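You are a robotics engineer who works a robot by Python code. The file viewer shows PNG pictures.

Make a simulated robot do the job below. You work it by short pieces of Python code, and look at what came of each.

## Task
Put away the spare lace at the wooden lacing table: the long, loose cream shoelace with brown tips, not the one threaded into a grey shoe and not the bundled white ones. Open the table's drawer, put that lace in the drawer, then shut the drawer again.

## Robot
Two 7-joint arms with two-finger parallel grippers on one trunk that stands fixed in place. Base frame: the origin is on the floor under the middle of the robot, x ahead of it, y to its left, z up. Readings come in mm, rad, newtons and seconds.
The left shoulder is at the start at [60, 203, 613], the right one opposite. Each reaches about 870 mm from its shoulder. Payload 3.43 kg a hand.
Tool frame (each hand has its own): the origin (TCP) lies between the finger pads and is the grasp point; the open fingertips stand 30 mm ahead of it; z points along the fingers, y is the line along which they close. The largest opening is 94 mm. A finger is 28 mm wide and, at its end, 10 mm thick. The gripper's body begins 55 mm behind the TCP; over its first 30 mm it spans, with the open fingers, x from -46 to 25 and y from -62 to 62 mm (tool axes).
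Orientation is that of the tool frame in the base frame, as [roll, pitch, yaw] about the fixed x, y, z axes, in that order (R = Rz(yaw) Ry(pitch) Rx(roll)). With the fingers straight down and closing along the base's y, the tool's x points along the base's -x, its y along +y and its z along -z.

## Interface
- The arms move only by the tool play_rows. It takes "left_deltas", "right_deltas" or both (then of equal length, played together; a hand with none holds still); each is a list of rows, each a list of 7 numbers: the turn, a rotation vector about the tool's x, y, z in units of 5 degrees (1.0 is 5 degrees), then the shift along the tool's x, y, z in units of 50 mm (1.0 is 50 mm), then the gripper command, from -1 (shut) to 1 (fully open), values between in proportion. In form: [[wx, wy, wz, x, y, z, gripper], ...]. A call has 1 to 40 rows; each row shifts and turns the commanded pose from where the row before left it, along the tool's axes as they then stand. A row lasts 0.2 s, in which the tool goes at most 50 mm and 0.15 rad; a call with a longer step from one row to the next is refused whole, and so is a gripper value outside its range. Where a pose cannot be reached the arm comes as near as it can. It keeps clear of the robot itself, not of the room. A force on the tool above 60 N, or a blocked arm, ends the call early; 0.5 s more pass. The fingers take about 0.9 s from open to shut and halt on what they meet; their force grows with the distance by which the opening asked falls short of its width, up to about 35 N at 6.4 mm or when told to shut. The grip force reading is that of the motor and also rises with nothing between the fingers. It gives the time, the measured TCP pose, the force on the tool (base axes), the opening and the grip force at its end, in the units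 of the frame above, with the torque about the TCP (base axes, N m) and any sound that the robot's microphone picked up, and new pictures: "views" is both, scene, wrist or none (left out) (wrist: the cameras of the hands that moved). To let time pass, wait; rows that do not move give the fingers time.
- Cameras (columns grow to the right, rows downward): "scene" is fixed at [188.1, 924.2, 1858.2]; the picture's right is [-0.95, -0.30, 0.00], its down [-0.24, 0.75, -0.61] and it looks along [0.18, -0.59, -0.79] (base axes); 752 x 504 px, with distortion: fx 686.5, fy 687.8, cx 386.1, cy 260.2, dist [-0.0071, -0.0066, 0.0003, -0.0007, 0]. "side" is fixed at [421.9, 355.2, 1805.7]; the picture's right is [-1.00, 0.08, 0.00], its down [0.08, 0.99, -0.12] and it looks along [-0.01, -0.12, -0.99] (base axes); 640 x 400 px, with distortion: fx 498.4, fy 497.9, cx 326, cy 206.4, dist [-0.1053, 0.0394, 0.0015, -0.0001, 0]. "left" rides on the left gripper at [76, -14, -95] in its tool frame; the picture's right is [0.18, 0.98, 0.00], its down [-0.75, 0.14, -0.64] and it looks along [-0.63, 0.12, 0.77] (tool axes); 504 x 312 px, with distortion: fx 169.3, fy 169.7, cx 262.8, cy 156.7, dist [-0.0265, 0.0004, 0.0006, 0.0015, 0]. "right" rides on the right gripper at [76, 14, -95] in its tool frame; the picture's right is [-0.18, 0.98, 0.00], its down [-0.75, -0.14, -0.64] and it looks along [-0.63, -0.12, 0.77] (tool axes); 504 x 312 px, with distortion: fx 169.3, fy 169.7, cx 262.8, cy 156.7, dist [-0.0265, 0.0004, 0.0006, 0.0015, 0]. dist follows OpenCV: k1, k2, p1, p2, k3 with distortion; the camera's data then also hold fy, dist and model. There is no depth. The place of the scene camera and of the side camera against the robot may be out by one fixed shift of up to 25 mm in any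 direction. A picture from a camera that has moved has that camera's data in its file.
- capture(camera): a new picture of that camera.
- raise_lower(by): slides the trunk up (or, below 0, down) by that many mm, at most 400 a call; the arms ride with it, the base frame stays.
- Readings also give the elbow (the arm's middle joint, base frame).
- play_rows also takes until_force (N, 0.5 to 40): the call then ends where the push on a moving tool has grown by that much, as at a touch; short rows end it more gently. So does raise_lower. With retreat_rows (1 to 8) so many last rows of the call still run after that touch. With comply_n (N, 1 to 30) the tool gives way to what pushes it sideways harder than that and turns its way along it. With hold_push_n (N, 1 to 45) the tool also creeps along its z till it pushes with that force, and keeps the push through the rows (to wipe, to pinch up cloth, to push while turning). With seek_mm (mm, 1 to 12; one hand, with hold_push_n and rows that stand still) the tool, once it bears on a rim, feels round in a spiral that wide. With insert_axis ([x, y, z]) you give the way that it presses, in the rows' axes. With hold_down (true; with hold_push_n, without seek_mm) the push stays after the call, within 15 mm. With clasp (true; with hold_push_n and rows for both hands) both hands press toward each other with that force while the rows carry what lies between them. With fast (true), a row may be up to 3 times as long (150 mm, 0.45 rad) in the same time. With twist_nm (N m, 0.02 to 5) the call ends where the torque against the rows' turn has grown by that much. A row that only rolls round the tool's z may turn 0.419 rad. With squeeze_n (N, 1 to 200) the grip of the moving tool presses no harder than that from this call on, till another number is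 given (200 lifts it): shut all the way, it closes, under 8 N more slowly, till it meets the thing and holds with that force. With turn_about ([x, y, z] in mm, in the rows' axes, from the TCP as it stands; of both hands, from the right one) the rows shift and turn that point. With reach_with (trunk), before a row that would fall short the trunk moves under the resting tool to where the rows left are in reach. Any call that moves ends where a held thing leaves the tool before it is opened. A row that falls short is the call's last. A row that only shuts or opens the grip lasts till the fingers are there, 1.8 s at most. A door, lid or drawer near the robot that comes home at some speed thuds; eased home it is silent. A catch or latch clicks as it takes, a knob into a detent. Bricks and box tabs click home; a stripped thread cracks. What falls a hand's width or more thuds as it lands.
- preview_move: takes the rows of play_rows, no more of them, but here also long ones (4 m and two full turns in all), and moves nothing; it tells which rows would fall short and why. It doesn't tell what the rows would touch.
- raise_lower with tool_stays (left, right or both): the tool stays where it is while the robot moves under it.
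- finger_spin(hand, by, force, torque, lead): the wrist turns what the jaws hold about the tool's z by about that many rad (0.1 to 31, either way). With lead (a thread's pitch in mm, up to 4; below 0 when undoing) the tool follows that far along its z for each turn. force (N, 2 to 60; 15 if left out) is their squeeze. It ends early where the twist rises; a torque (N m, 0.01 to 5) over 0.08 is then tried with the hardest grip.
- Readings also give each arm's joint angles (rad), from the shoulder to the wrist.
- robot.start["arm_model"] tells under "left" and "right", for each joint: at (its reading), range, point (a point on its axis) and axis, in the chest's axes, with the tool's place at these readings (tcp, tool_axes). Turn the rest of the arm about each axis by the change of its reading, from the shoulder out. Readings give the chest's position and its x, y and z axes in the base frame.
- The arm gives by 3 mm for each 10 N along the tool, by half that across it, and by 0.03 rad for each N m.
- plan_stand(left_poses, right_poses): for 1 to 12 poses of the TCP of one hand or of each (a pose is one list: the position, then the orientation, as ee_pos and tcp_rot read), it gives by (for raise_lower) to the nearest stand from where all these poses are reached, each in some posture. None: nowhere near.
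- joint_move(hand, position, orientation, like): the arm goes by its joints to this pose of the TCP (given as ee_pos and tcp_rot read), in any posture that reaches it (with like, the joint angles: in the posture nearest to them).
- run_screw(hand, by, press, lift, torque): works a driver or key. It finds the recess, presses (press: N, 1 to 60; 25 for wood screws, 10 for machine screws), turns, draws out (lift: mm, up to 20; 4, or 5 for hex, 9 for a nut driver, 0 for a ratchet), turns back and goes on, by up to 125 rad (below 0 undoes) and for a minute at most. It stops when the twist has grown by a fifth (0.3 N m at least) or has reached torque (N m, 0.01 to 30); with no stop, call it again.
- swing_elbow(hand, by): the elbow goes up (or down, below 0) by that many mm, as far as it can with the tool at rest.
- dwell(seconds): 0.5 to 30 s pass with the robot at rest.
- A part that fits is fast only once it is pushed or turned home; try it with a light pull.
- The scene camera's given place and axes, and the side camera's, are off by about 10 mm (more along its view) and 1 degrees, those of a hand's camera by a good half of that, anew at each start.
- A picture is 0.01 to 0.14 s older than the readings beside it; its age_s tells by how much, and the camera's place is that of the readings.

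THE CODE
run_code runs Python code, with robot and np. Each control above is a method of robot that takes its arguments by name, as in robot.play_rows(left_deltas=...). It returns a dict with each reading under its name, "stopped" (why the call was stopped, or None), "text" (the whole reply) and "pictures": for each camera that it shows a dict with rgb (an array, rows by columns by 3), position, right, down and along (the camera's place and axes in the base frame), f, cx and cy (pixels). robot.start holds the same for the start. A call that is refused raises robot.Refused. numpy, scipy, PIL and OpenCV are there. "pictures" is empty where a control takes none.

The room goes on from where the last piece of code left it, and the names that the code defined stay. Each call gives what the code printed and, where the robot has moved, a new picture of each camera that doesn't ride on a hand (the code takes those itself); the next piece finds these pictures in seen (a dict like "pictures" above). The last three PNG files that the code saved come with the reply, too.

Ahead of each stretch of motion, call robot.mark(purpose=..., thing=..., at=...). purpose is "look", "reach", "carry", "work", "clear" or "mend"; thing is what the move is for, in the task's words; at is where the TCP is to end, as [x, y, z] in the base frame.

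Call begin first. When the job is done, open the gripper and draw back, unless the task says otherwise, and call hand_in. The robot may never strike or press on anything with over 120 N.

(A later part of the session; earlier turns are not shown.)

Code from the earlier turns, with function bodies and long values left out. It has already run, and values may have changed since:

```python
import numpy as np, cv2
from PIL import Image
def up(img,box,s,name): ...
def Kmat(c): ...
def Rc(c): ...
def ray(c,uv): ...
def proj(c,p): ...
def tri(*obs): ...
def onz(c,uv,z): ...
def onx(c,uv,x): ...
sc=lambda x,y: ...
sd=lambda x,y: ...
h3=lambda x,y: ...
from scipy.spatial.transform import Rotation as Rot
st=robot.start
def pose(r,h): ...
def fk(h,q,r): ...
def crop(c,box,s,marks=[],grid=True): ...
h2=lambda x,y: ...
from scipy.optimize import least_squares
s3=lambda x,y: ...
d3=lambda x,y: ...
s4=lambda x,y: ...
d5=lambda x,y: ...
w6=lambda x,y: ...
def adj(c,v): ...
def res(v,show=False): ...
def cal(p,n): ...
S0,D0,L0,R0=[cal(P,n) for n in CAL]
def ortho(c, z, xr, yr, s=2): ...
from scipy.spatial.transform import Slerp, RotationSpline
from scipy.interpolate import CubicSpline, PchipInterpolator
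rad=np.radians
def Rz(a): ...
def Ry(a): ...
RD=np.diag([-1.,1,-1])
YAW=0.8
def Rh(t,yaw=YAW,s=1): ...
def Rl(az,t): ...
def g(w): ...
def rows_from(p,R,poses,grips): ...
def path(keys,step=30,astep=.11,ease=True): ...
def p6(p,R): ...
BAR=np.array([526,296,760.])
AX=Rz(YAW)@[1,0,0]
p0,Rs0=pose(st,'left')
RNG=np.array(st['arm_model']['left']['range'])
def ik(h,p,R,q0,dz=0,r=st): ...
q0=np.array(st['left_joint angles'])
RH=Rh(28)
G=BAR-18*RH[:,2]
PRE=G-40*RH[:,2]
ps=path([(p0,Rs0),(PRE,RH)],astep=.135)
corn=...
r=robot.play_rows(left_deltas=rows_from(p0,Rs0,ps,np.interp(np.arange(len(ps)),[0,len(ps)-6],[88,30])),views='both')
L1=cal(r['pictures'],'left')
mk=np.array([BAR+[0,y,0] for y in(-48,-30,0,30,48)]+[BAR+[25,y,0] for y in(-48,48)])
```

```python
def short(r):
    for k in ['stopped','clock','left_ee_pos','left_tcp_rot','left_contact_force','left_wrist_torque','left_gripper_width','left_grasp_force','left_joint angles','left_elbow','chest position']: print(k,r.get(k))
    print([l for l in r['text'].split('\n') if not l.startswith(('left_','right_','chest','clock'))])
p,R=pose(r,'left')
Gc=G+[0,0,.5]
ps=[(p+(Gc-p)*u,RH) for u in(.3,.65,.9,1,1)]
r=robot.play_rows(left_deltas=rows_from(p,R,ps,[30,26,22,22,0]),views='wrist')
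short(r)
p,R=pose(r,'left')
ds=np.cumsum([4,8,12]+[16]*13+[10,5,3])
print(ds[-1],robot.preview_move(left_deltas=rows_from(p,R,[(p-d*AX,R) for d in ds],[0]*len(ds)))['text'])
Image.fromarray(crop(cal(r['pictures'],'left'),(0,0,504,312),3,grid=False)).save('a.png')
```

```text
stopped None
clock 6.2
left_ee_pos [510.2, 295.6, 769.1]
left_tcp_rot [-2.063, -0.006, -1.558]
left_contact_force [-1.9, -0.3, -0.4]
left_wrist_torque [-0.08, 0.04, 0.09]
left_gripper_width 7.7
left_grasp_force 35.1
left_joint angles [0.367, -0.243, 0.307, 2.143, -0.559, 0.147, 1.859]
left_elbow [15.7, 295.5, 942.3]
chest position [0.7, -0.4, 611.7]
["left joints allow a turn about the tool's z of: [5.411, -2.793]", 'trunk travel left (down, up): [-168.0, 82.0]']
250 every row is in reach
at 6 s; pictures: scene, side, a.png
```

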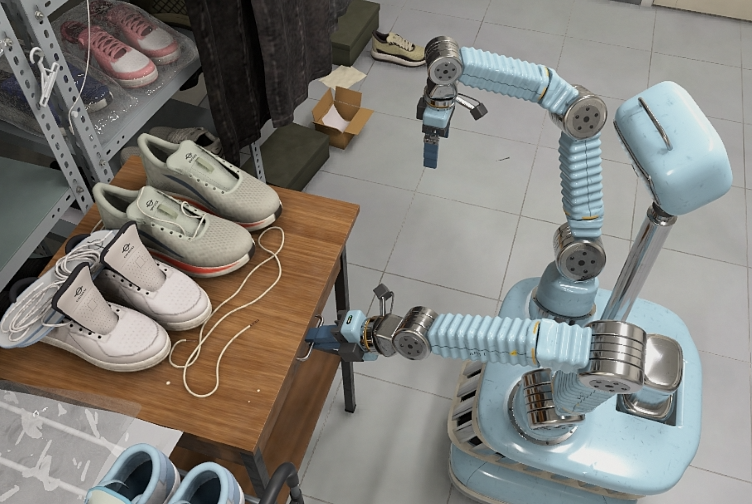

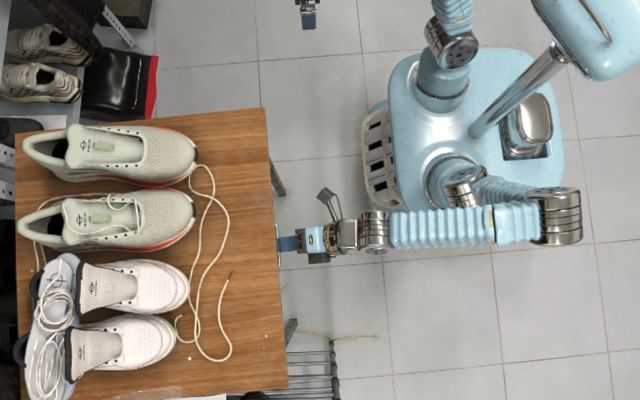

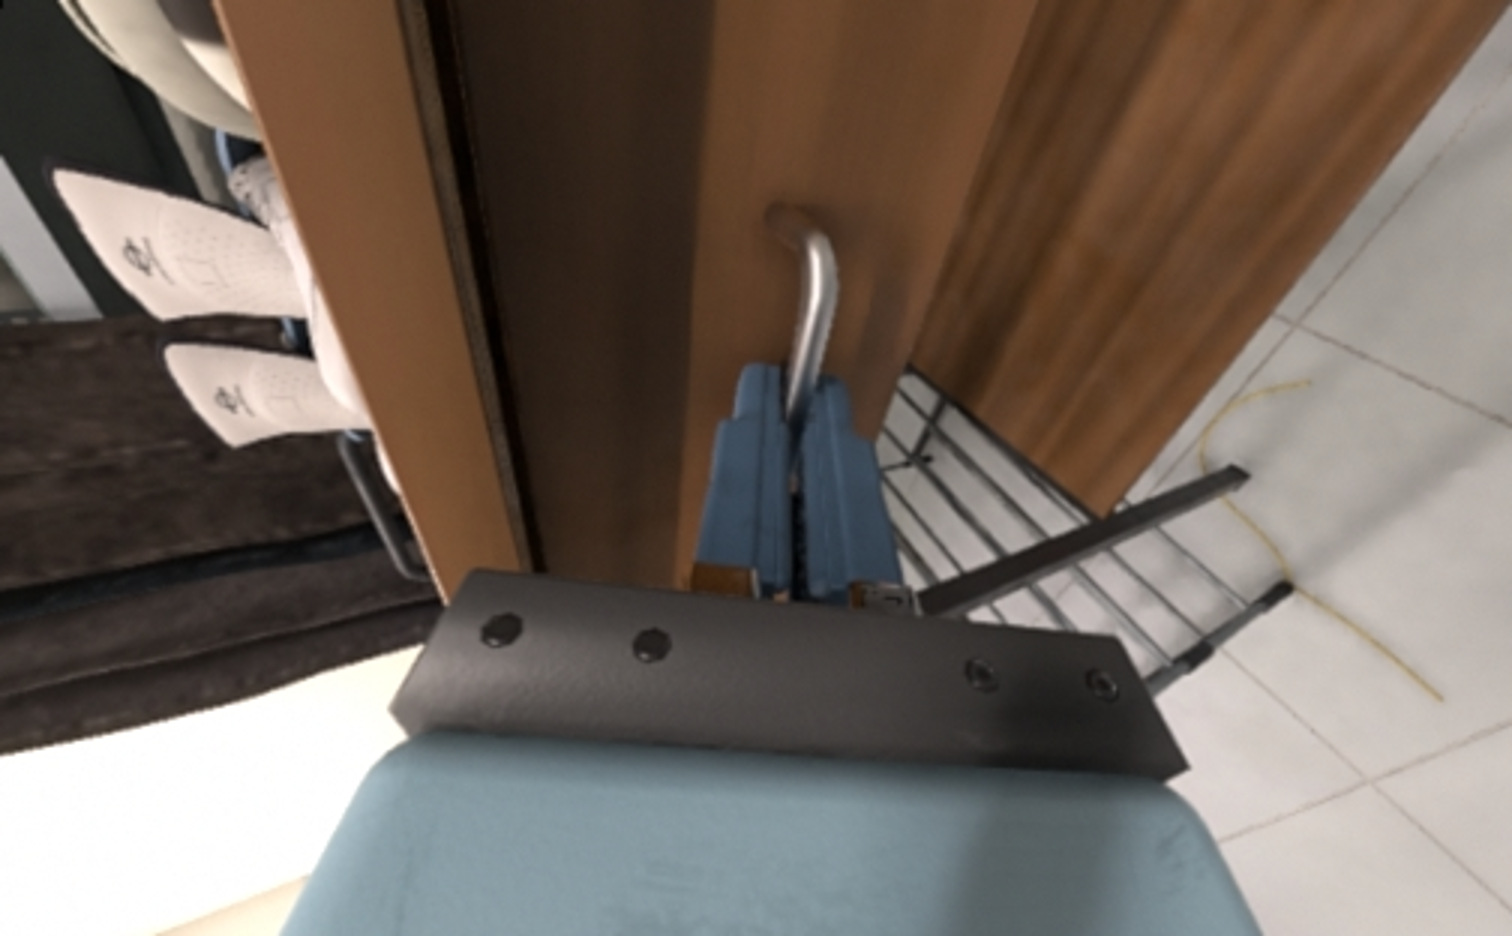

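```python
pG,RG=pose(r,'left');r_closed=r
ps=[(pG-d*AX,RG) for d in ds]
e=ps[-1][0]
pv=robot.preview_move(left_deltas=rows_from(pG,RG,ps+[(e-15*RG[:,2],RG),(e-30*RG[:,2],RG),(e-35*RG[:,2]+[0,0,30],RG),(e-35*RG[:,2]+[0,0,70],RG)],[0]*30))
print(pv['text'])
if pv.get('every row is in reach'):
    robot.mark(purpose='work',thing='drawer',at=[float(x) for x in e])
    r=robot.play_rows(left_deltas=rows_from(pG,RG,ps,[0]*len(ps)),until_force=25,comply_n=8,views='both')
    short(r)
    Image.fromarray(crop(cal(r['pictures'],'left'),(0,0,504,312),3,grid=False)).save('a.png')
    Image.fromarray(crop(cal(r['pictures'],'side'),(230,100,450,400),4)).save('b.png')
    Image.fromarray(crop(cal(r['pictures'],'scene'),(230,190,520,504),4)).save('c.png')
```

```text
every row is in reach
at 6 s; pictures: scene, side
```

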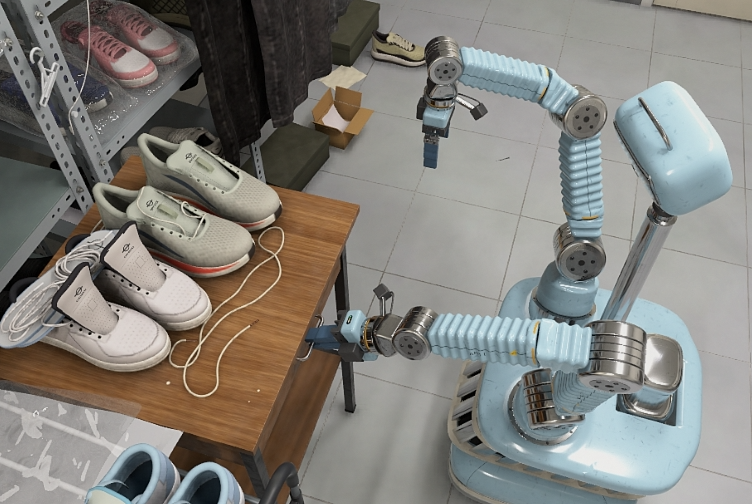

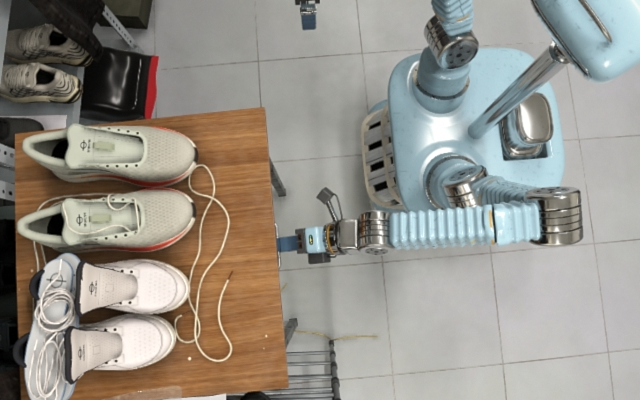

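```python
def ok(pv): return pv['text'].startswith('every row is in reach')
robot.mark(purpose='work',thing='drawer',at=[float(x) for x in e])
r=robot.play_rows(left_deltas=rows_from(pG,RG,ps,[0]*len(ps)),until_force=25,comply_n=8,views='both')
short(r)
Image.fromarray(crop(cal(r['pictures'],'left'),(0,0,504,312),3,grid=False)).save('a.png')
Image.fromarray(crop(cal(r['pictures'],'side'),(230,100,450,400),4)).save('b.png')
Image.fromarray(crop(cal(r['pictures'],'scene'),(230,190,520,504),4)).save('c.png')
```

```text
stopped None
clock 16.6
left_ee_pos [262.5, 293.0, 769.2]
left_tcp_rot [-2.058, -0.011, -1.562]
left_contact_force [4.4, -6.7, 0.4]
left_wrist_torque [-0.23, -0.01, -0.07]
left_gripper_width 7.7
left_grasp_force 34.9
left_joint angles [-0.035, -1.098, 0.009, 2.531, -0.333, 0.628, 1.567]
left_elbow [-231.3, 276.6, 788.2]
chest position [0.4, 0.2, 611.7]
["left joints allow a turn about the tool's z of: [5.585, -2.618]", 'trunk travel left (down, up): [-168.0, 82.0]']
Traceback (most recent call last):
  File "code12", line 7, in <module>
    Image.fromarray(crop(cal(r['pictures'],'side'),(230,100,450,400),4)).save('b.png')
                         ~~~^^^^^^^^^^^^^^^^^^^^^^
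  File "code5", line 54, in cal
    def cal(p,n): return adj(p[n],CAL[n])
                             ~^^^
KeyError: 'side'
at 17 s; pictures: scene, side, a.png
```

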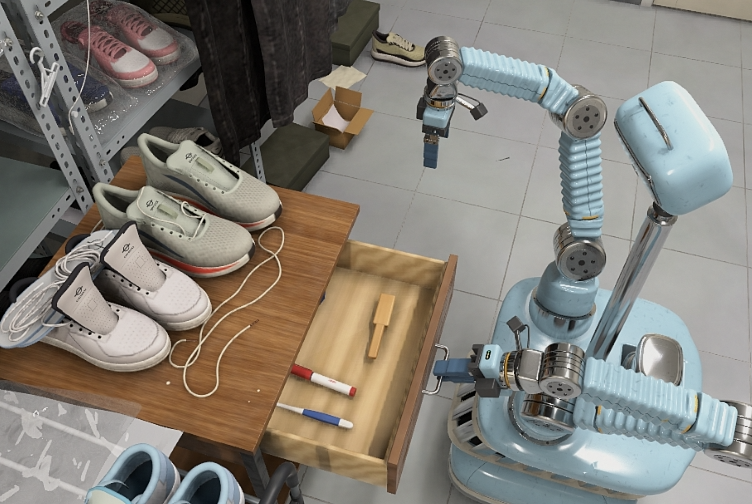

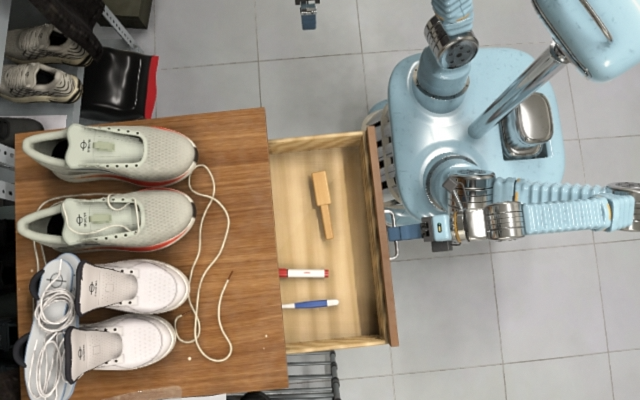

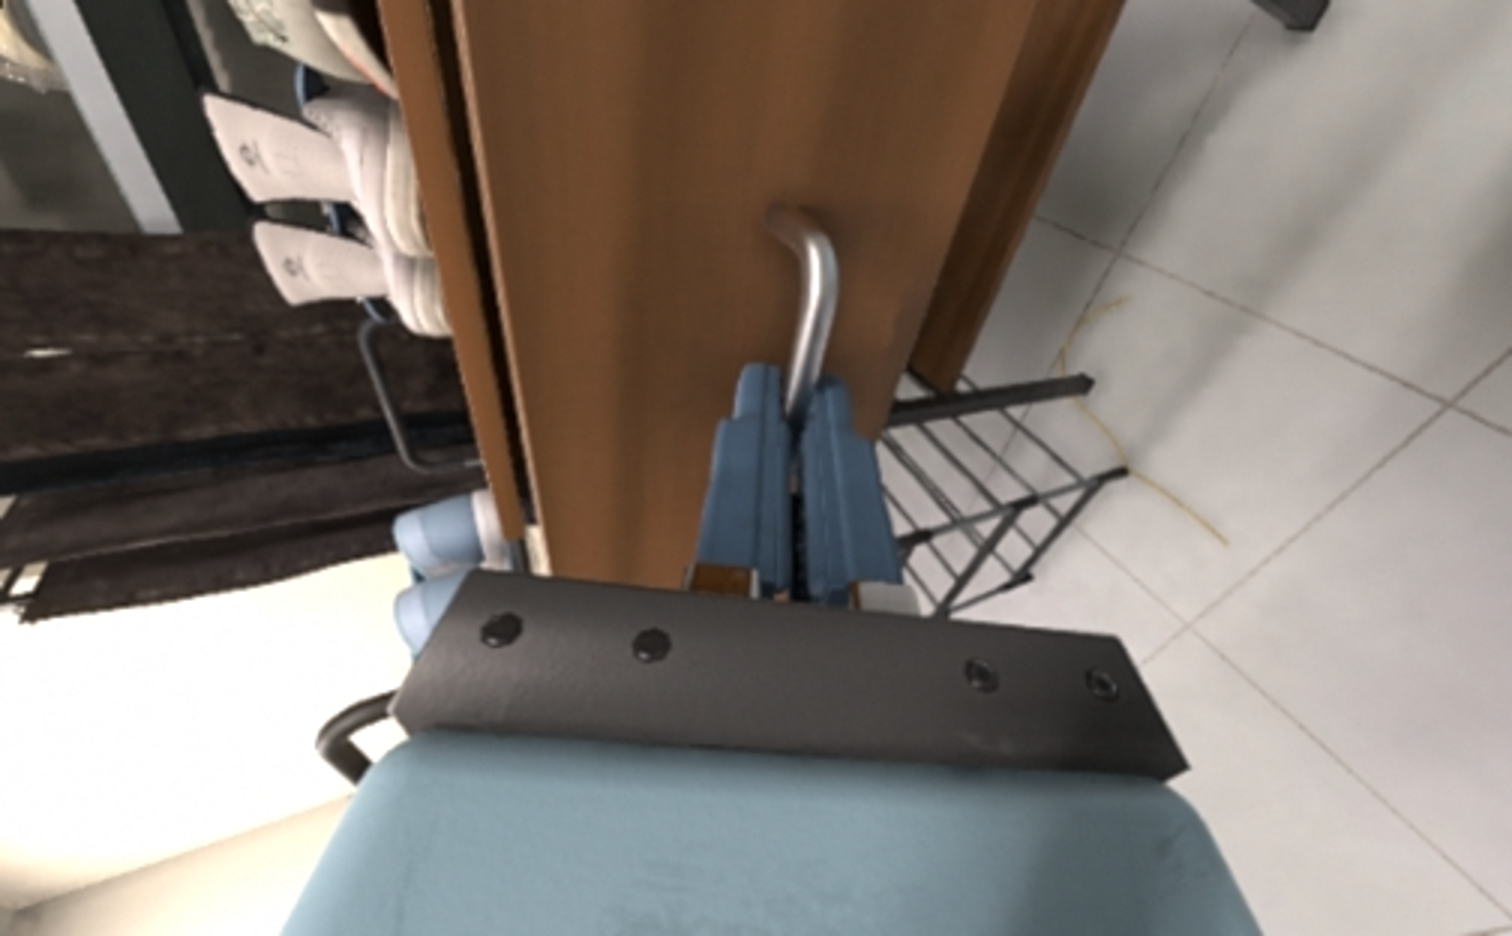

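```python
r_open=r;pO,RO=pose(r,'left')
S1,D1=cal(seen,'scene'),cal(seen,'side')
Image.fromarray(crop(D1,(230,100,450,400),4)).save('b.png')
Image.fromarray(crop(S1,(230,190,520,504),4)).save('c.png')
Image.fromarray(ortho(D1,852,(590,730),(170,400),6)).save('a.png')
for pt,az,t in(((663,321),50,30),((663,321),50,35),((663,321),55,35),((663,321),55,40),((660,318),55,35)):
    R=Rl(az,t);p=np.array([*pt,850.5])-R@[14,0,30]
    for hh in (0,40):
        q,err=ik('left',p+[0,0,hh],R,q0,80)
        print(pt,az,t,hh,q,round(err,1),fk('left',q,st)[0][3:6].round().tolist())
```

```text
(663, 321) 50 30 0 [-0.272  0.701 -0.304  0.618 -0.553  1.502  0.82 ] 0.0 [[301.0, 232.0, 857.0], [388.0, 238.0, 921.0], [595.0, 240.0, 981.0]]
(663, 321) 50 30 40 [-0.225  0.839 -0.246  0.221 -0.579  1.71   0.696] 8.7 [[334.0, 222.0, 822.0], [402.0, 232.0, 905.0], [587.0, 239.0, 1015.0]]
(663, 321) 50 35 0 [-0.336  0.621 -0.331  0.813 -0.641  1.37   0.911] 0.0 [[279.0, 231.0, 878.0], [372.0, 234.0, 932.0], [584.0, 227.0, 971.0]]
(663, 321) 50 35 40 [-0.302  0.732 -0.321  0.477 -0.604  1.554  0.781] 0.0 [[307.0, 221.0, 853.0], [386.0, 226.0, 926.0], [584.0, 226.0, 1011.0]]
(663, 321) 55 35 0 [-0.338  0.67  -0.351  0.737 -0.642  1.435  0.968] 0.0 [[290.0, 224.0, 869.0], [382.0, 226.0, 926.0], [592.0, 220.0, 971.0]]
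(663, 321) 55 35 40 [-0.26   0.861 -0.304  0.222 -0.628  1.692  0.784] 1.0 [[336.0, 211.0, 820.0], [405.0, 217.0, 902.0], [591.0, 220.0, 1010.0]]
(663, 321) 55 40 0 [-0.394  0.615 -0.371  0.89  -0.741  1.336  1.061] 0.0 [[273.0, 222.0, 883.0], [369.0, 220.0, 932.0], [583.0, 206.0, 960.0]]
(663, 321) 55 40 40 [-0.372  0.689 -0.37   0.629 -0.698  1.477  0.936] 0.0 [[292.0, 214.0, 868.0], [378.0, 215.0, 933.0], [583.0, 206.0, 1000.0]]
(660, 318) 55 35 0 [-0.35   0.655 -0.351  0.767 -0.65   1.428  0.983] 0.0 [[286.0, 223.0, 873.0], [378.0, 225.0, 928.0], [589.0, 217.0, 971.0]]
(660, 318) 55 35 40 [-0.295  0.804 -0.34   0.347 -0.611  1.644  0.823] 0.0 [[322.0, 212.0, 836.0], [397.0, 217.0, 914.0], [589.0, 217.0, 1011.0]]
at 17 s; pictures: b.png, c.png, a.png
```

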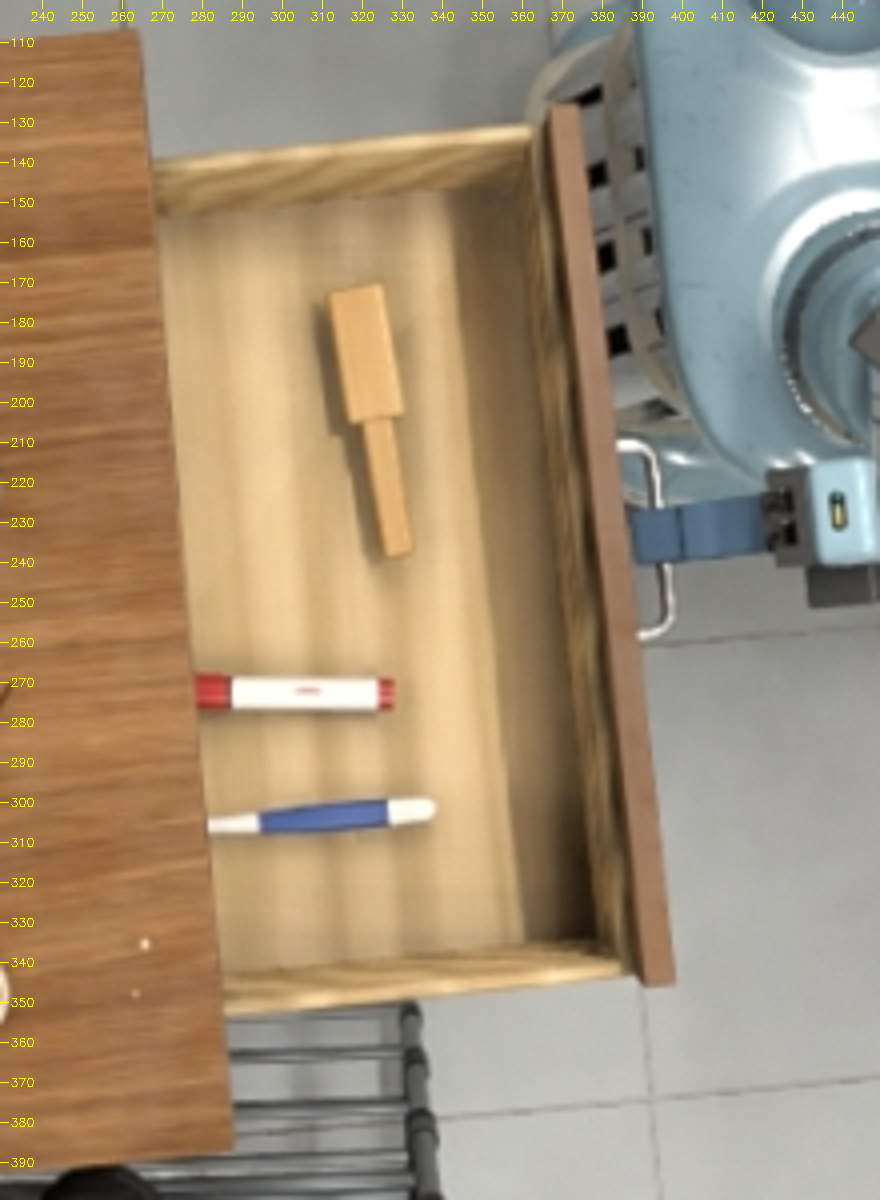

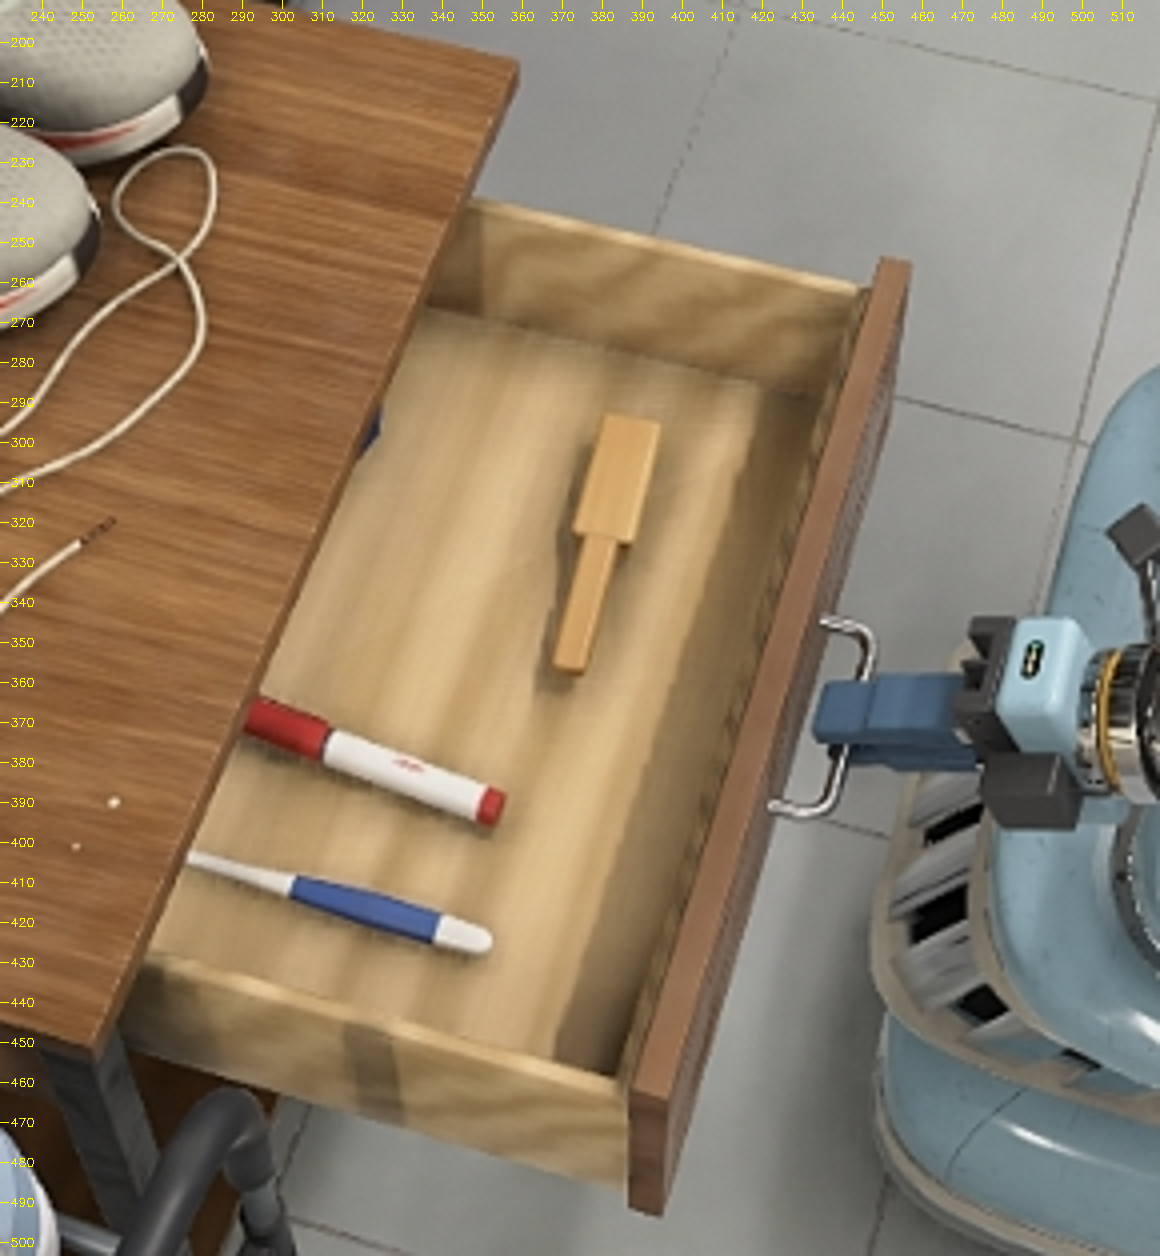

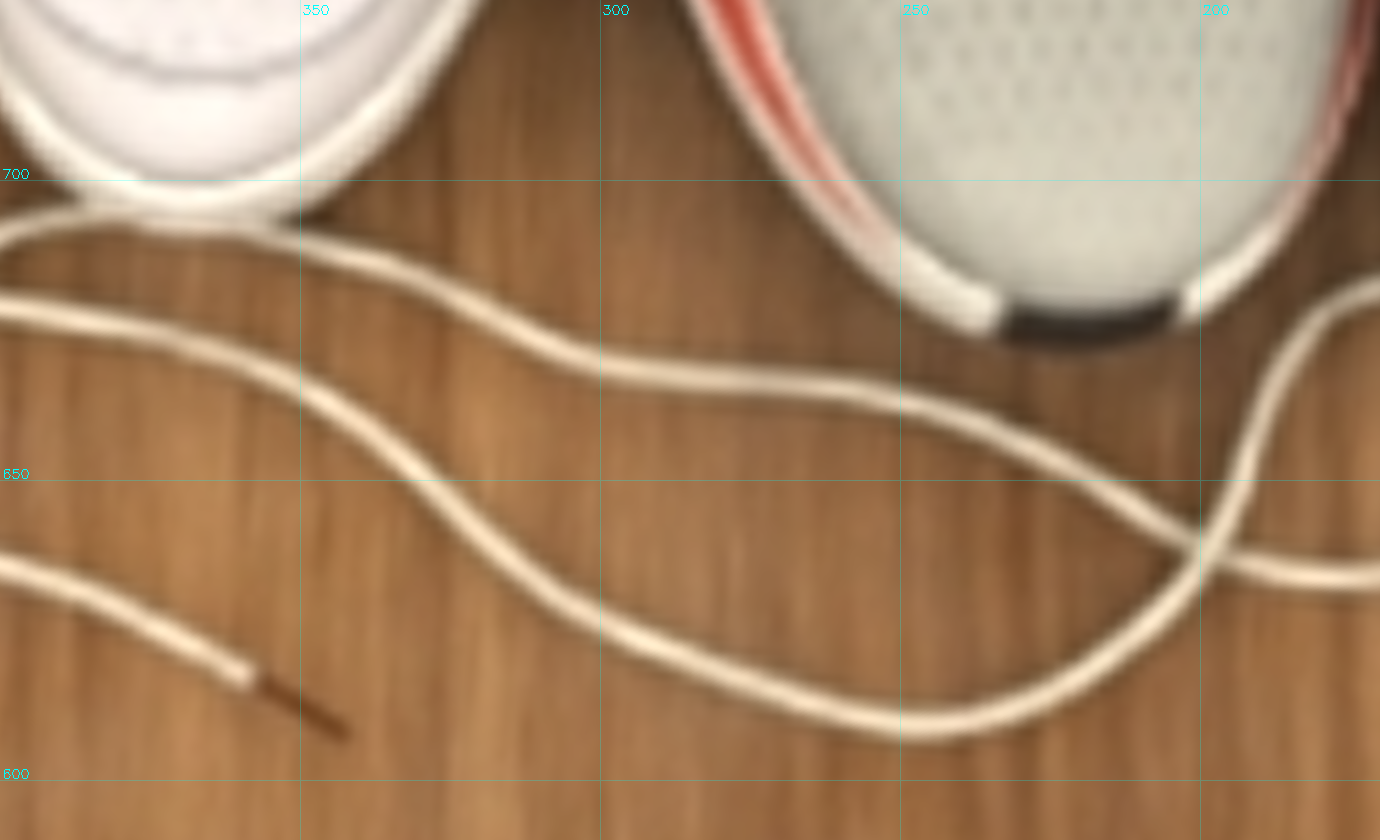

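```python
db=lambda x,y:(230+(x+.5)/4-.5,100+(y+.5)/4-.5)
sb=lambda x,y:(230+(x+.5)/4-.5,190+(y+.5)/4-.5)
for n,a,b in [('front top -y',(579,104),(911,262)),('front top +y',(676,983),(667,1098)),('wall -y',(530,128),(858,292)),('wall +y',(625,968),(618,1088)),('brush',(329,293),(606,414)),('brush end',(399,555),(569,668)),('marker',(394,694),(500,808)),('tooth',(434,808),(490,943)),('floor corner',(528,185),(822,398))]:
    print(n,tri((D1,db(*a)),(S1,sb(*b))))
print('grey toe',tri((D0,sd(252,510)),(S0,sc(472,335))),tri((D0,sd(248,450)),(S0,sc(494,288))))
p,R=pose(r,'left')
ps=[(p,R),(p,R)]+[(p-d*R[:,2],R) for d in(6,16,24)]
print(robot.preview_move(left_deltas=rows_from(p,R,ps,[20,24,28,32,36]))['text'])
robot.mark(purpose='clear',thing='drawer handle',at=[float(x) for x in ps[-1][0]])
r=robot.play_rows(left_deltas=rows_from(p,R,ps,[22,22,24,28,32]));short(r)
RL=Rl(47,38);GP=np.array([661,318,850.5]);GL=GP-RL@[14,0,30]
if r['stopped'] is None and r['left_ee_pos'][0]<245:
    robot.mark(purpose='reach',thing='spare lace',at=[float(x) for x in GL])
    r=robot.raise_lower(by=80);short(r)
    p,R=pose(r,'left')
    PL=GL-25*RL[:,2]+[0,0,10]
    Rm=Slerp([0,1],Rot.from_matrix([R,RL]))
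    ps=path([(p,R),(np.array([300,288,915]),Rm(.22).as_matrix()),(np.array([500,280,930]),Rm(.8).as_matrix()),(PL,RL)],step=32)
    print(len(ps),PL,robot.preview_move(left_deltas=rows_from(p,R,ps,[48]*len(ps)))['text'])
```

```text
front top -y (array([307.4,  74. , 828.2]), [0.2, 0.2])
front top +y (array([300.7, 511.7, 826.6]), [0.1, 0.1])
wall -y (array([330.9,  76.6, 798.8]), [0.6, 0.6])
wall +y (array([322.6, 505.5, 806. ]), [0.0, 0.0])
brush (array([442.1, 142.8, 736. ]), [0.2, 0.2])
brush end (array([415.3, 288.3, 734.5]), [0.8, 0.8])
marker (array([424.4, 362.4, 723.9]), [0.3, 0.3])
tooth (array([407.9, 425.1, 719.4]), [0.3, 0.3])
floor corner (array([334.2,  93.5, 732.2]), [6.9, 6.9])
grey toe (array([667.3, 238.9, 894.1]), [0.1, 0.1]) (array([668.1, 211. , 895.4]), [0.7, 0.7])
every row is in reach
stopped None
clock 18.6
left_ee_pos [239.7, 292.8, 780.4]
left_tcp_rot [-2.061, -0.003, -1.563]
left_contact_force [0.3, 0.1, -0.6]
left_wrist_torque [0.0, -0.01, 0.0]
left_gripper_width 31.8
left_grasp_force 0.0
left_joint angles [-0.045, -1.166, 0.028, 2.496, -0.311, 0.737, 1.548]
left_elbow [-240.4, 273.9, 767.4]
chest position [0.1, 0.5, 611.7]
["left joints allow a turn about the tool's z of: [5.585, -2.618]", 'trunk travel left (down, up): [-168.0, 82.0]']
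stopped None
clock 20.2
left_ee_pos [239.2, 293.3, 860.2]
left_tcp_rot [-2.061, -0.003, -1.563]
left_contact_force [0.5, -0.6, 1.0]
left_wrist_torque [0.03, 0.02, 0.03]
left_gripper_width 31.8
left_grasp_force 0.1
left_joint angles [-0.045, -1.166, 0.03, 2.498, -0.311, 0.735, 1.548]
left_elbow [-243.0, 272.4, 848.9]
chest position [1.4, 0.6, 692.6]
['trunk travel left (down, up): [-248.0, 2.0]']
16 [645.431 301.304 912.46 ] every row is in reach
at 20 s; pictures: scene, side
```

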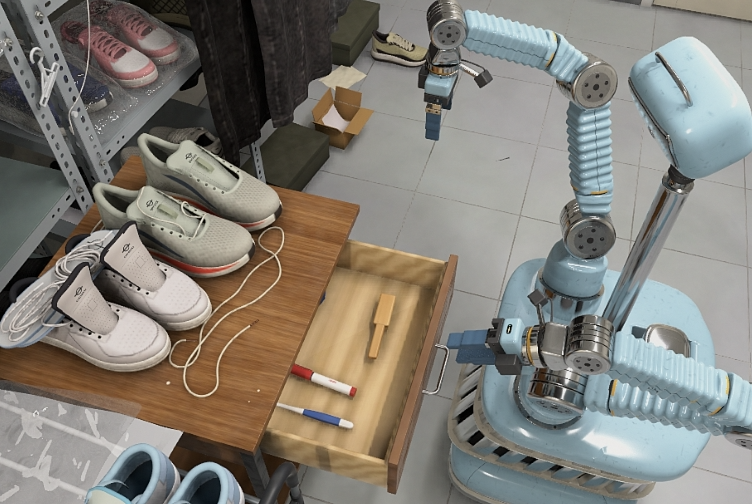

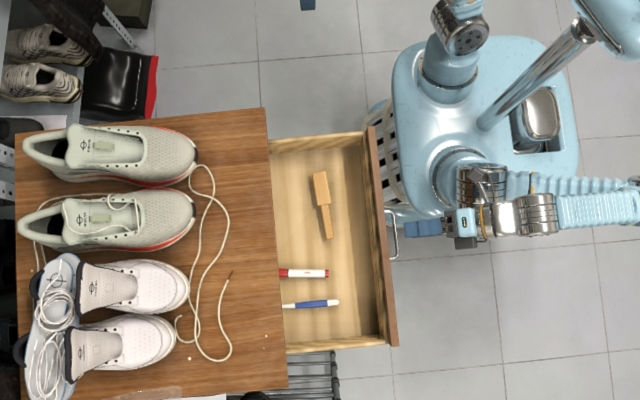

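```python
body=np.array([[x,y,z] for z in(-55,-85) for x in(25,-46) for y in(-62,62)]+[[95,-14,-85]])
fing=lambda w:np.array([[x,s*(w/2+t),z] for z,t in((30,10),(5,20),(-55,22)) for x in(14,-14) for s in(-1,1)])
qn=np.array(r['left_joint angles'])
for az,t in((47,38),(45,35),(45,32)):
    R_=Rl(az,t);g_=GP-R_@[14,0,30]
    print(az,t,'\n',(g_+body@R_.T).round()[[0,2,4,8]].tolist(),'\n',(g_+fing(48)@R_.T).round()[::2].tolist())
    q,err=ik('left',g_,R_,q0,0,r);print(q,fk('left',q,r)[0][3])
RL=Rl(45,35);GL=GP-RL@[14,0,30];PL=GL-22*RL[:,2]+[0,0,4]
p,R=pose(r,'left');Rm=Slerp([0,1],Rot.from_matrix([R,RL]))
ps=path([(p,R),(np.array([300,290,915]),Rm(.22).as_matrix()),(np.array([500,288,935]),Rm(.8).as_matrix()),(PL,RL)],step=32)
q=qn
for a,b in ps:
    q,err=ik('left',a,b,q,0,r);X=a+np.vstack([body,fing(48)])@b.T
    print(a.round(),X[X[:,2].argmin()].round(),fk('left',q,r)[0][3].round(),q.round(2))
print(robot.preview_move(left_deltas=rows_from(p,R,ps+[(GL,RL)],[48]*40))['text'])
```

```text
47 38 
 [[665.0, 231.0, 911.0], [703.0, 272.0, 954.0], [652.0, 218.0, 934.0], [579.0, 210.0, 891.0]] 
 [[686.0, 295.0, 850.0], [701.0, 311.0, 868.0], [683.0, 277.0, 870.0], [698.0, 293.0, 887.0], [659.0, 248.0, 917.0], [674.0, 264.0, 935.0]]
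[-0.373  0.552 -0.327  0.964 -0.706  1.269  0.945] [259.227 235.985 973.753]
45 35 
 [[664.0, 233.0, 914.0], [705.0, 274.0, 955.0], [652.0, 221.0, 938.0], [577.0, 215.0, 898.0]] 
 [[685.0, 294.0, 850.0], [701.0, 310.0, 867.0], [682.0, 277.0, 871.0], [698.0, 293.0, 887.0], [659.0, 251.0, 920.0], [675.0, 267.0, 936.0]]
[-0.339  0.57  -0.309  0.899 -0.642  1.308  0.861] [265.822 238.96  968.578]
45 32 
 [[666.0, 236.0, 917.0], [709.0, 278.0, 954.0], [655.0, 224.0, 942.0], [579.0, 216.0, 905.0]] 
 [[685.0, 294.0, 850.0], [702.0, 311.0, 865.0], [683.0, 278.0, 872.0], [700.0, 294.0, 887.0], [662.0, 254.0, 923.0], [678.0, 270.0, 937.0]]
[-0.306  0.61  -0.297  0.801 -0.586  1.379  0.807] [277.851 238.785 959.177]
[247. 293. 869.] [256. 280. 825.] [-232.  276.  862.] [-0.04 -1.11  0.05  2.46 -0.32  0.75  1.54]
[263. 292. 889.] [270. 281. 843.] [-211.  282.  892.] [-0.03 -1.01  0.08  2.37 -0.33  0.79  1.53]
[287. 290. 910.] [291. 283. 863.] [-181.  288.  925.] [-0.02 -0.88  0.13  2.26 -0.35  0.84  1.5 ]
[312. 290. 918.] [313. 286. 870.] [-151.  292.  952.] [ 0.   -0.76  0.16  2.17 -0.39  0.88  1.47]
[340. 289. 923.] [338. 289. 875.] [-117.  295.  975.] [ 0.02 -0.64  0.2   2.09 -0.43  0.92  1.44]
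[369. 289. 927.] [364. 293. 880.] [-80. 298. 995.] [ 0.05 -0.52  0.24  2.   -0.48  0.97  1.41]
[400. 289. 930.] [391. 296. 884.] [ -40.  301. 1009.] [ 0.07 -0.4   0.28  1.9  -0.54  1.03  1.38]
[431. 288. 933.] [420. 300. 888.] [   2.  305. 1018.] [ 0.08 -0.27  0.32  1.79 -0.61  1.1   1.36]
[462. 288. 934.] [449. 304. 892.] [  45.  308. 1022.] [ 0.07 -0.14  0.36  1.67 -0.7   1.19  1.32]
[493. 288. 935.] [477. 307. 895.] [  89.  310. 1021.] [ 0.05 -0.01  0.38  1.55 -0.78  1.28  1.28]
[523. 289. 934.] [506. 310. 895.] [ 127.  308. 1016.] [ 0.03  0.1   0.39  1.43 -0.84  1.34  1.24]
[553. 291. 930.] [536. 314. 893.] [ 163.  305. 1007.] [ 0.01  0.2   0.38  1.31 -0.9   1.38  1.2 ]
[584. 295. 924.] [565. 320. 888.] [198. 298. 996.] [-0.01  0.31  0.37  1.19 -0.94  1.42  1.14]
[614. 299. 916.] [595. 326. 881.] [233. 289. 980.] [-0.03  0.43  0.35  1.05 -0.99  1.46  1.07]
[637. 303. 909.] [618. 331. 875.] [259. 279. 965.] [-0.05  0.52  0.34  0.92 -1.02  1.49  1.  ]
[648. 305. 905.] [676. 285. 873.] [272. 273. 957.] [-0.06  0.57  0.33  0.85 -1.04  1.5   0.97]
every row is in reach
at 20 s; pictures: scene, side
```

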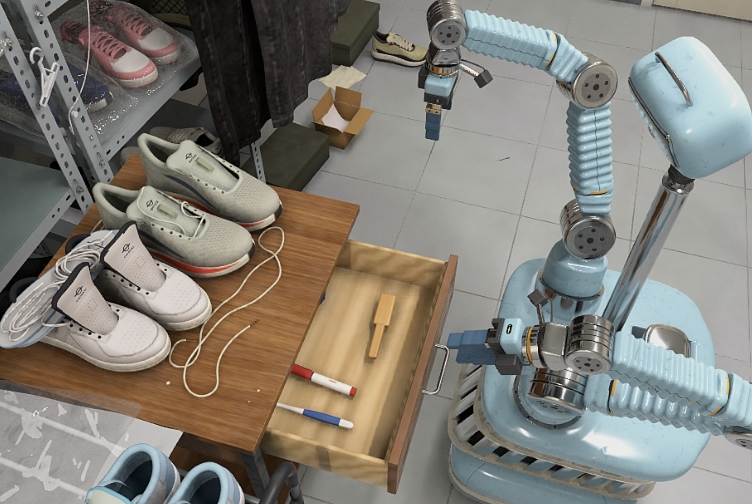

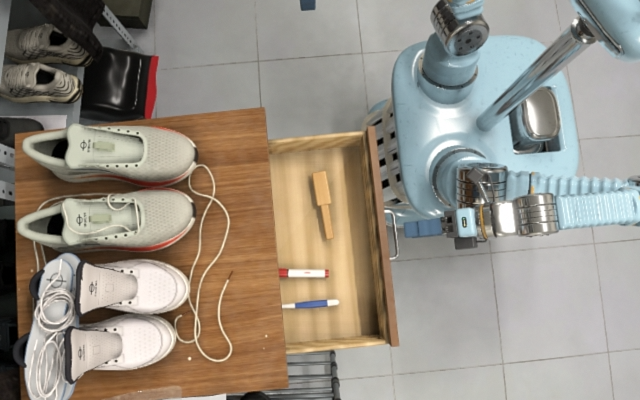

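```python
robot.mark(purpose='reach',thing='spare lace',at=[float(x) for x in GL])
r=robot.play_rows(left_deltas=rows_from(p,R,ps,np.interp(np.arange(len(ps)),[2,8],[32,50])),views='wrist');short(r)
print(p6(PL,RL))
L2=cal(r['pictures'],'left')
tips=np.array([GL+RL@[x,y,30] for x in(14,) for y in(-35,-25,25,35)])
Image.fromarray(crop(L2,(0,0,504,312),3,proj(L2,tips),grid=False)).save('a.png')
Image.fromarray(np.vstack([ortho(L2,852,(590,730),(170,400),5),ortho(D1,852,(590,730),(170,400),5)])).save('b.png')
```

```text
stopped None
clock 23.8
left_ee_pos [648.0, 305.5, 904.5]
left_tcp_rot [3.142, 0.611, -2.357]
left_contact_force [1.0, -0.7, -1.0]
left_wrist_torque [0.04, 0.0, 0.01]
left_gripper_width 49.6
left_grasp_force 0.0
left_joint angles [-0.04, 0.564, 0.38, 0.85, -1.065, 1.518, 0.969]
left_elbow [270.8, 274.4, 955.4]
chest position [2.4, -1.1, 692.0]
["left joints allow a turn about the tool's z of: [4.014, -2.094]", 'trunk travel left (down, up): [-248.0, 2.0]']
[648.0190425557768, 305.0190425557767, 905.1259764119422, -3.141592653589793, 0.6108652381980151, -2.356194490192345]
at 24 s; pictures: scene, side, a.png, b.png
```

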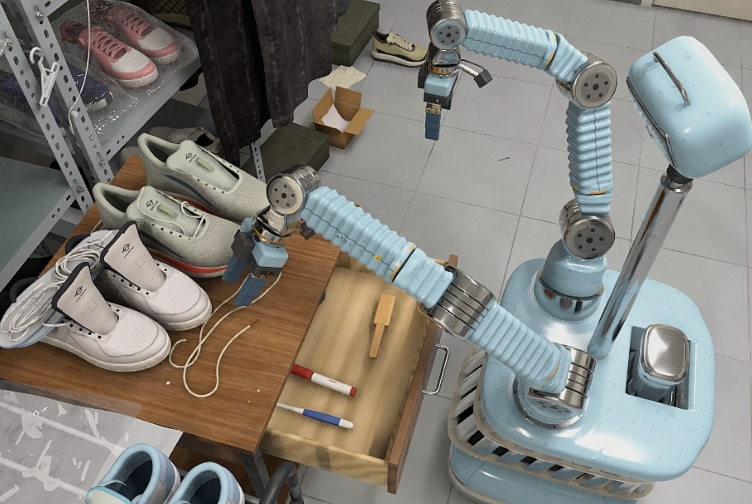

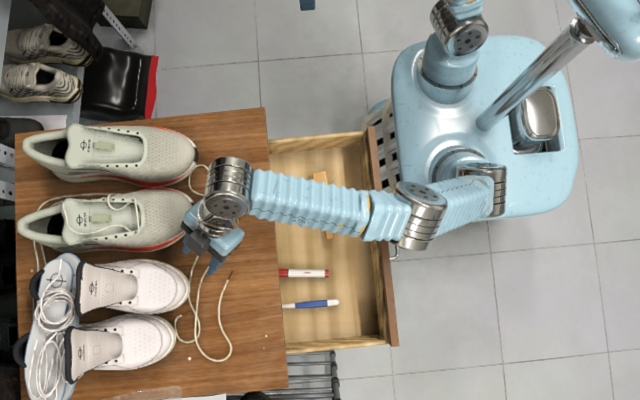

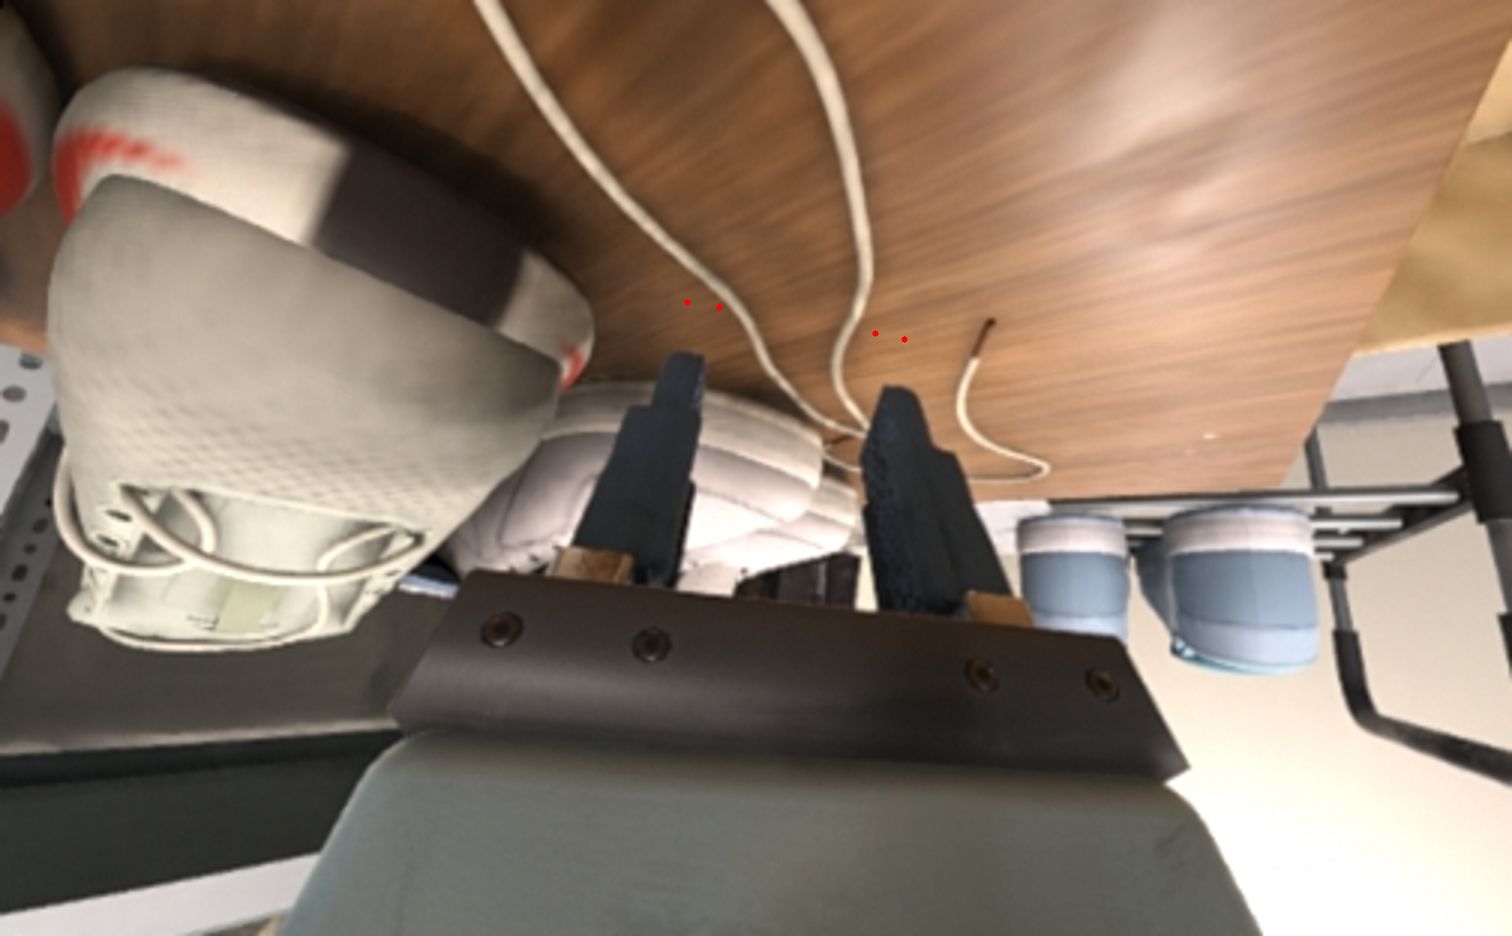

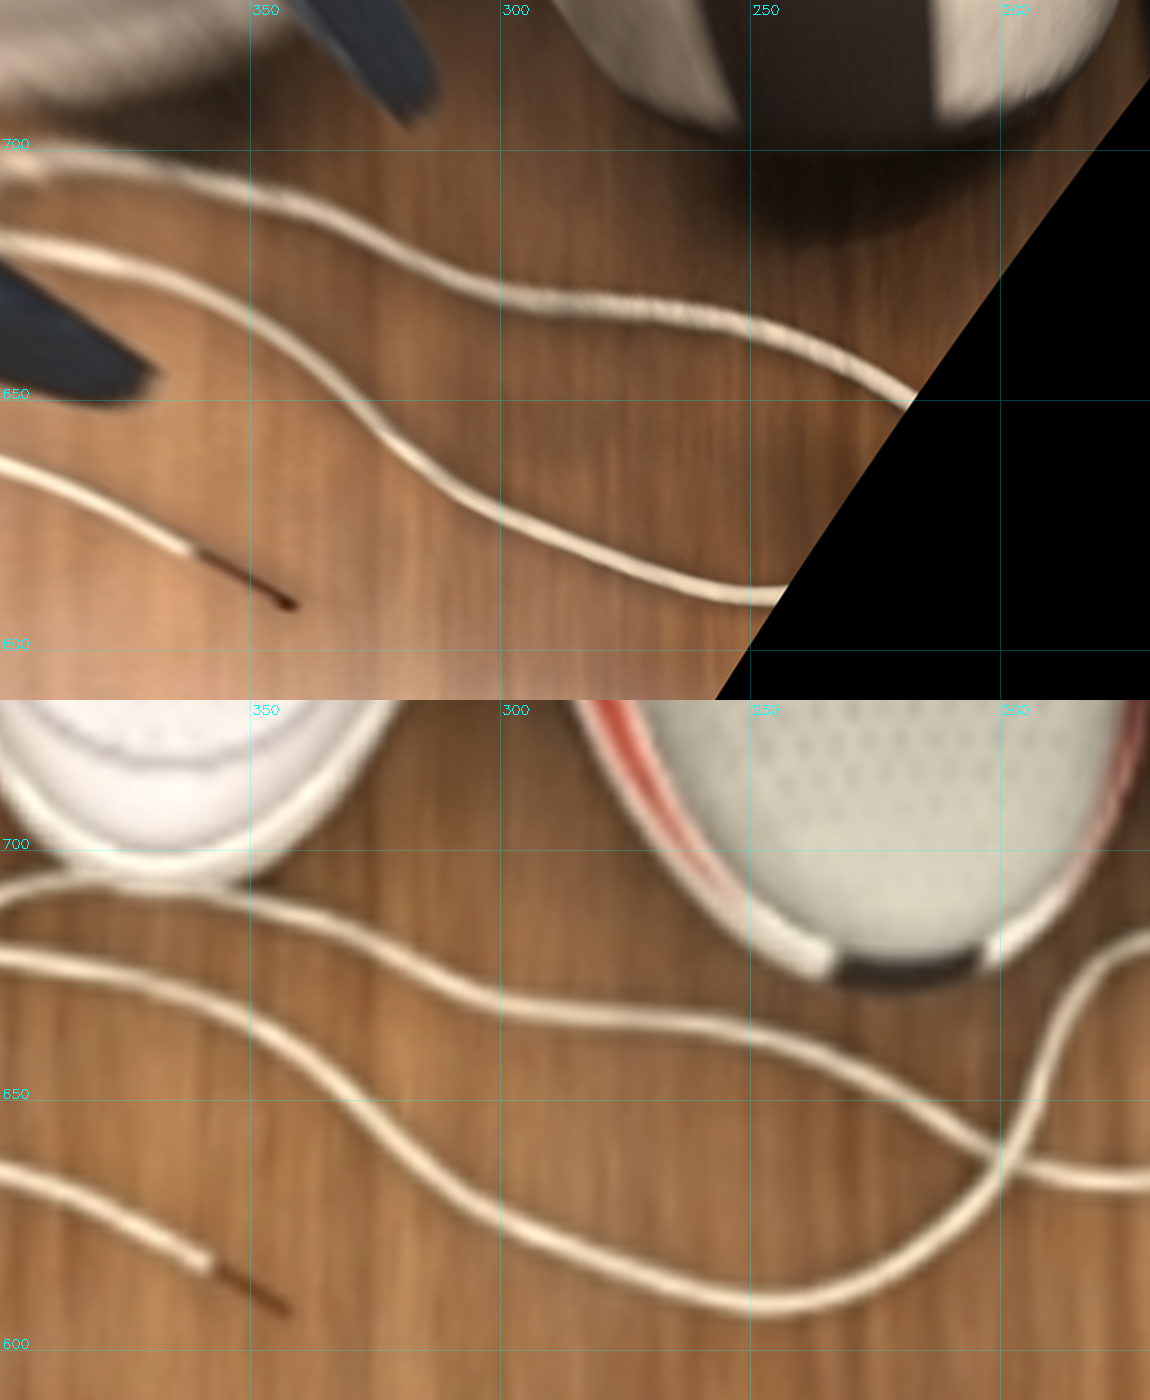

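```python
p,R=pose(r,'left')
GL2=GL+[.8,-.3,0]
a=GL2+[0,0,4]
ps=[(p+(a-p)*u,RL) for u in(.25,.5,.75,1)]+[(GL2+[0,0,z],RL) for z in(2,.5,-1,-2,-3,-4,-5)]
r=robot.play_rows(left_deltas=rows_from(p,R,ps,[50]*len(ps)),until_force=3,views='wrist');short(r)
p,R=pose(r,'left');print([p+R@[14,y,30] for y in(-25,25)])
L3=cal(r['pictures'],'left')
Image.fromarray(crop(L3,(0,0,504,312),3,grid=False)).save('a.png')
```

```text
stopped stopped in row 10 (left hand): the force on the tool changed by as much as was asked; the commanded pose now lies on the row's line, as far along as the tool got
clock 26.4
left_ee_pos [658.5, 312.6, 882.1]
left_tcp_rot [3.14, 0.614, -2.356]
left_contact_force [0.4, 1.1, 2.5]
left_wrist_torque [0.06, -0.01, -0.02]
left_gripper_width 49.6
left_grasp_force 0.0
left_joint angles [-0.007, 0.571, 0.37, 0.899, -1.059, 1.456, 0.993]
left_elbow [275.8, 284.1, 951.5]
chest position [2.3, -1.1, 692.0]
["left joints allow a turn about the tool's z of: [4.014, -2.094]", 'trunk travel left (down, up): [-248.0, 2.0]', "stopped in row 10 (left hand): the force on the tool changed by as much as was asked; the commanded pose now lies on the row's line, as far along as the tool got"]
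[array([680.293, 299.107, 849.481]), array([644.899, 334.423, 849.546])]
at 26 s; pictures: scene, side, a.png
```

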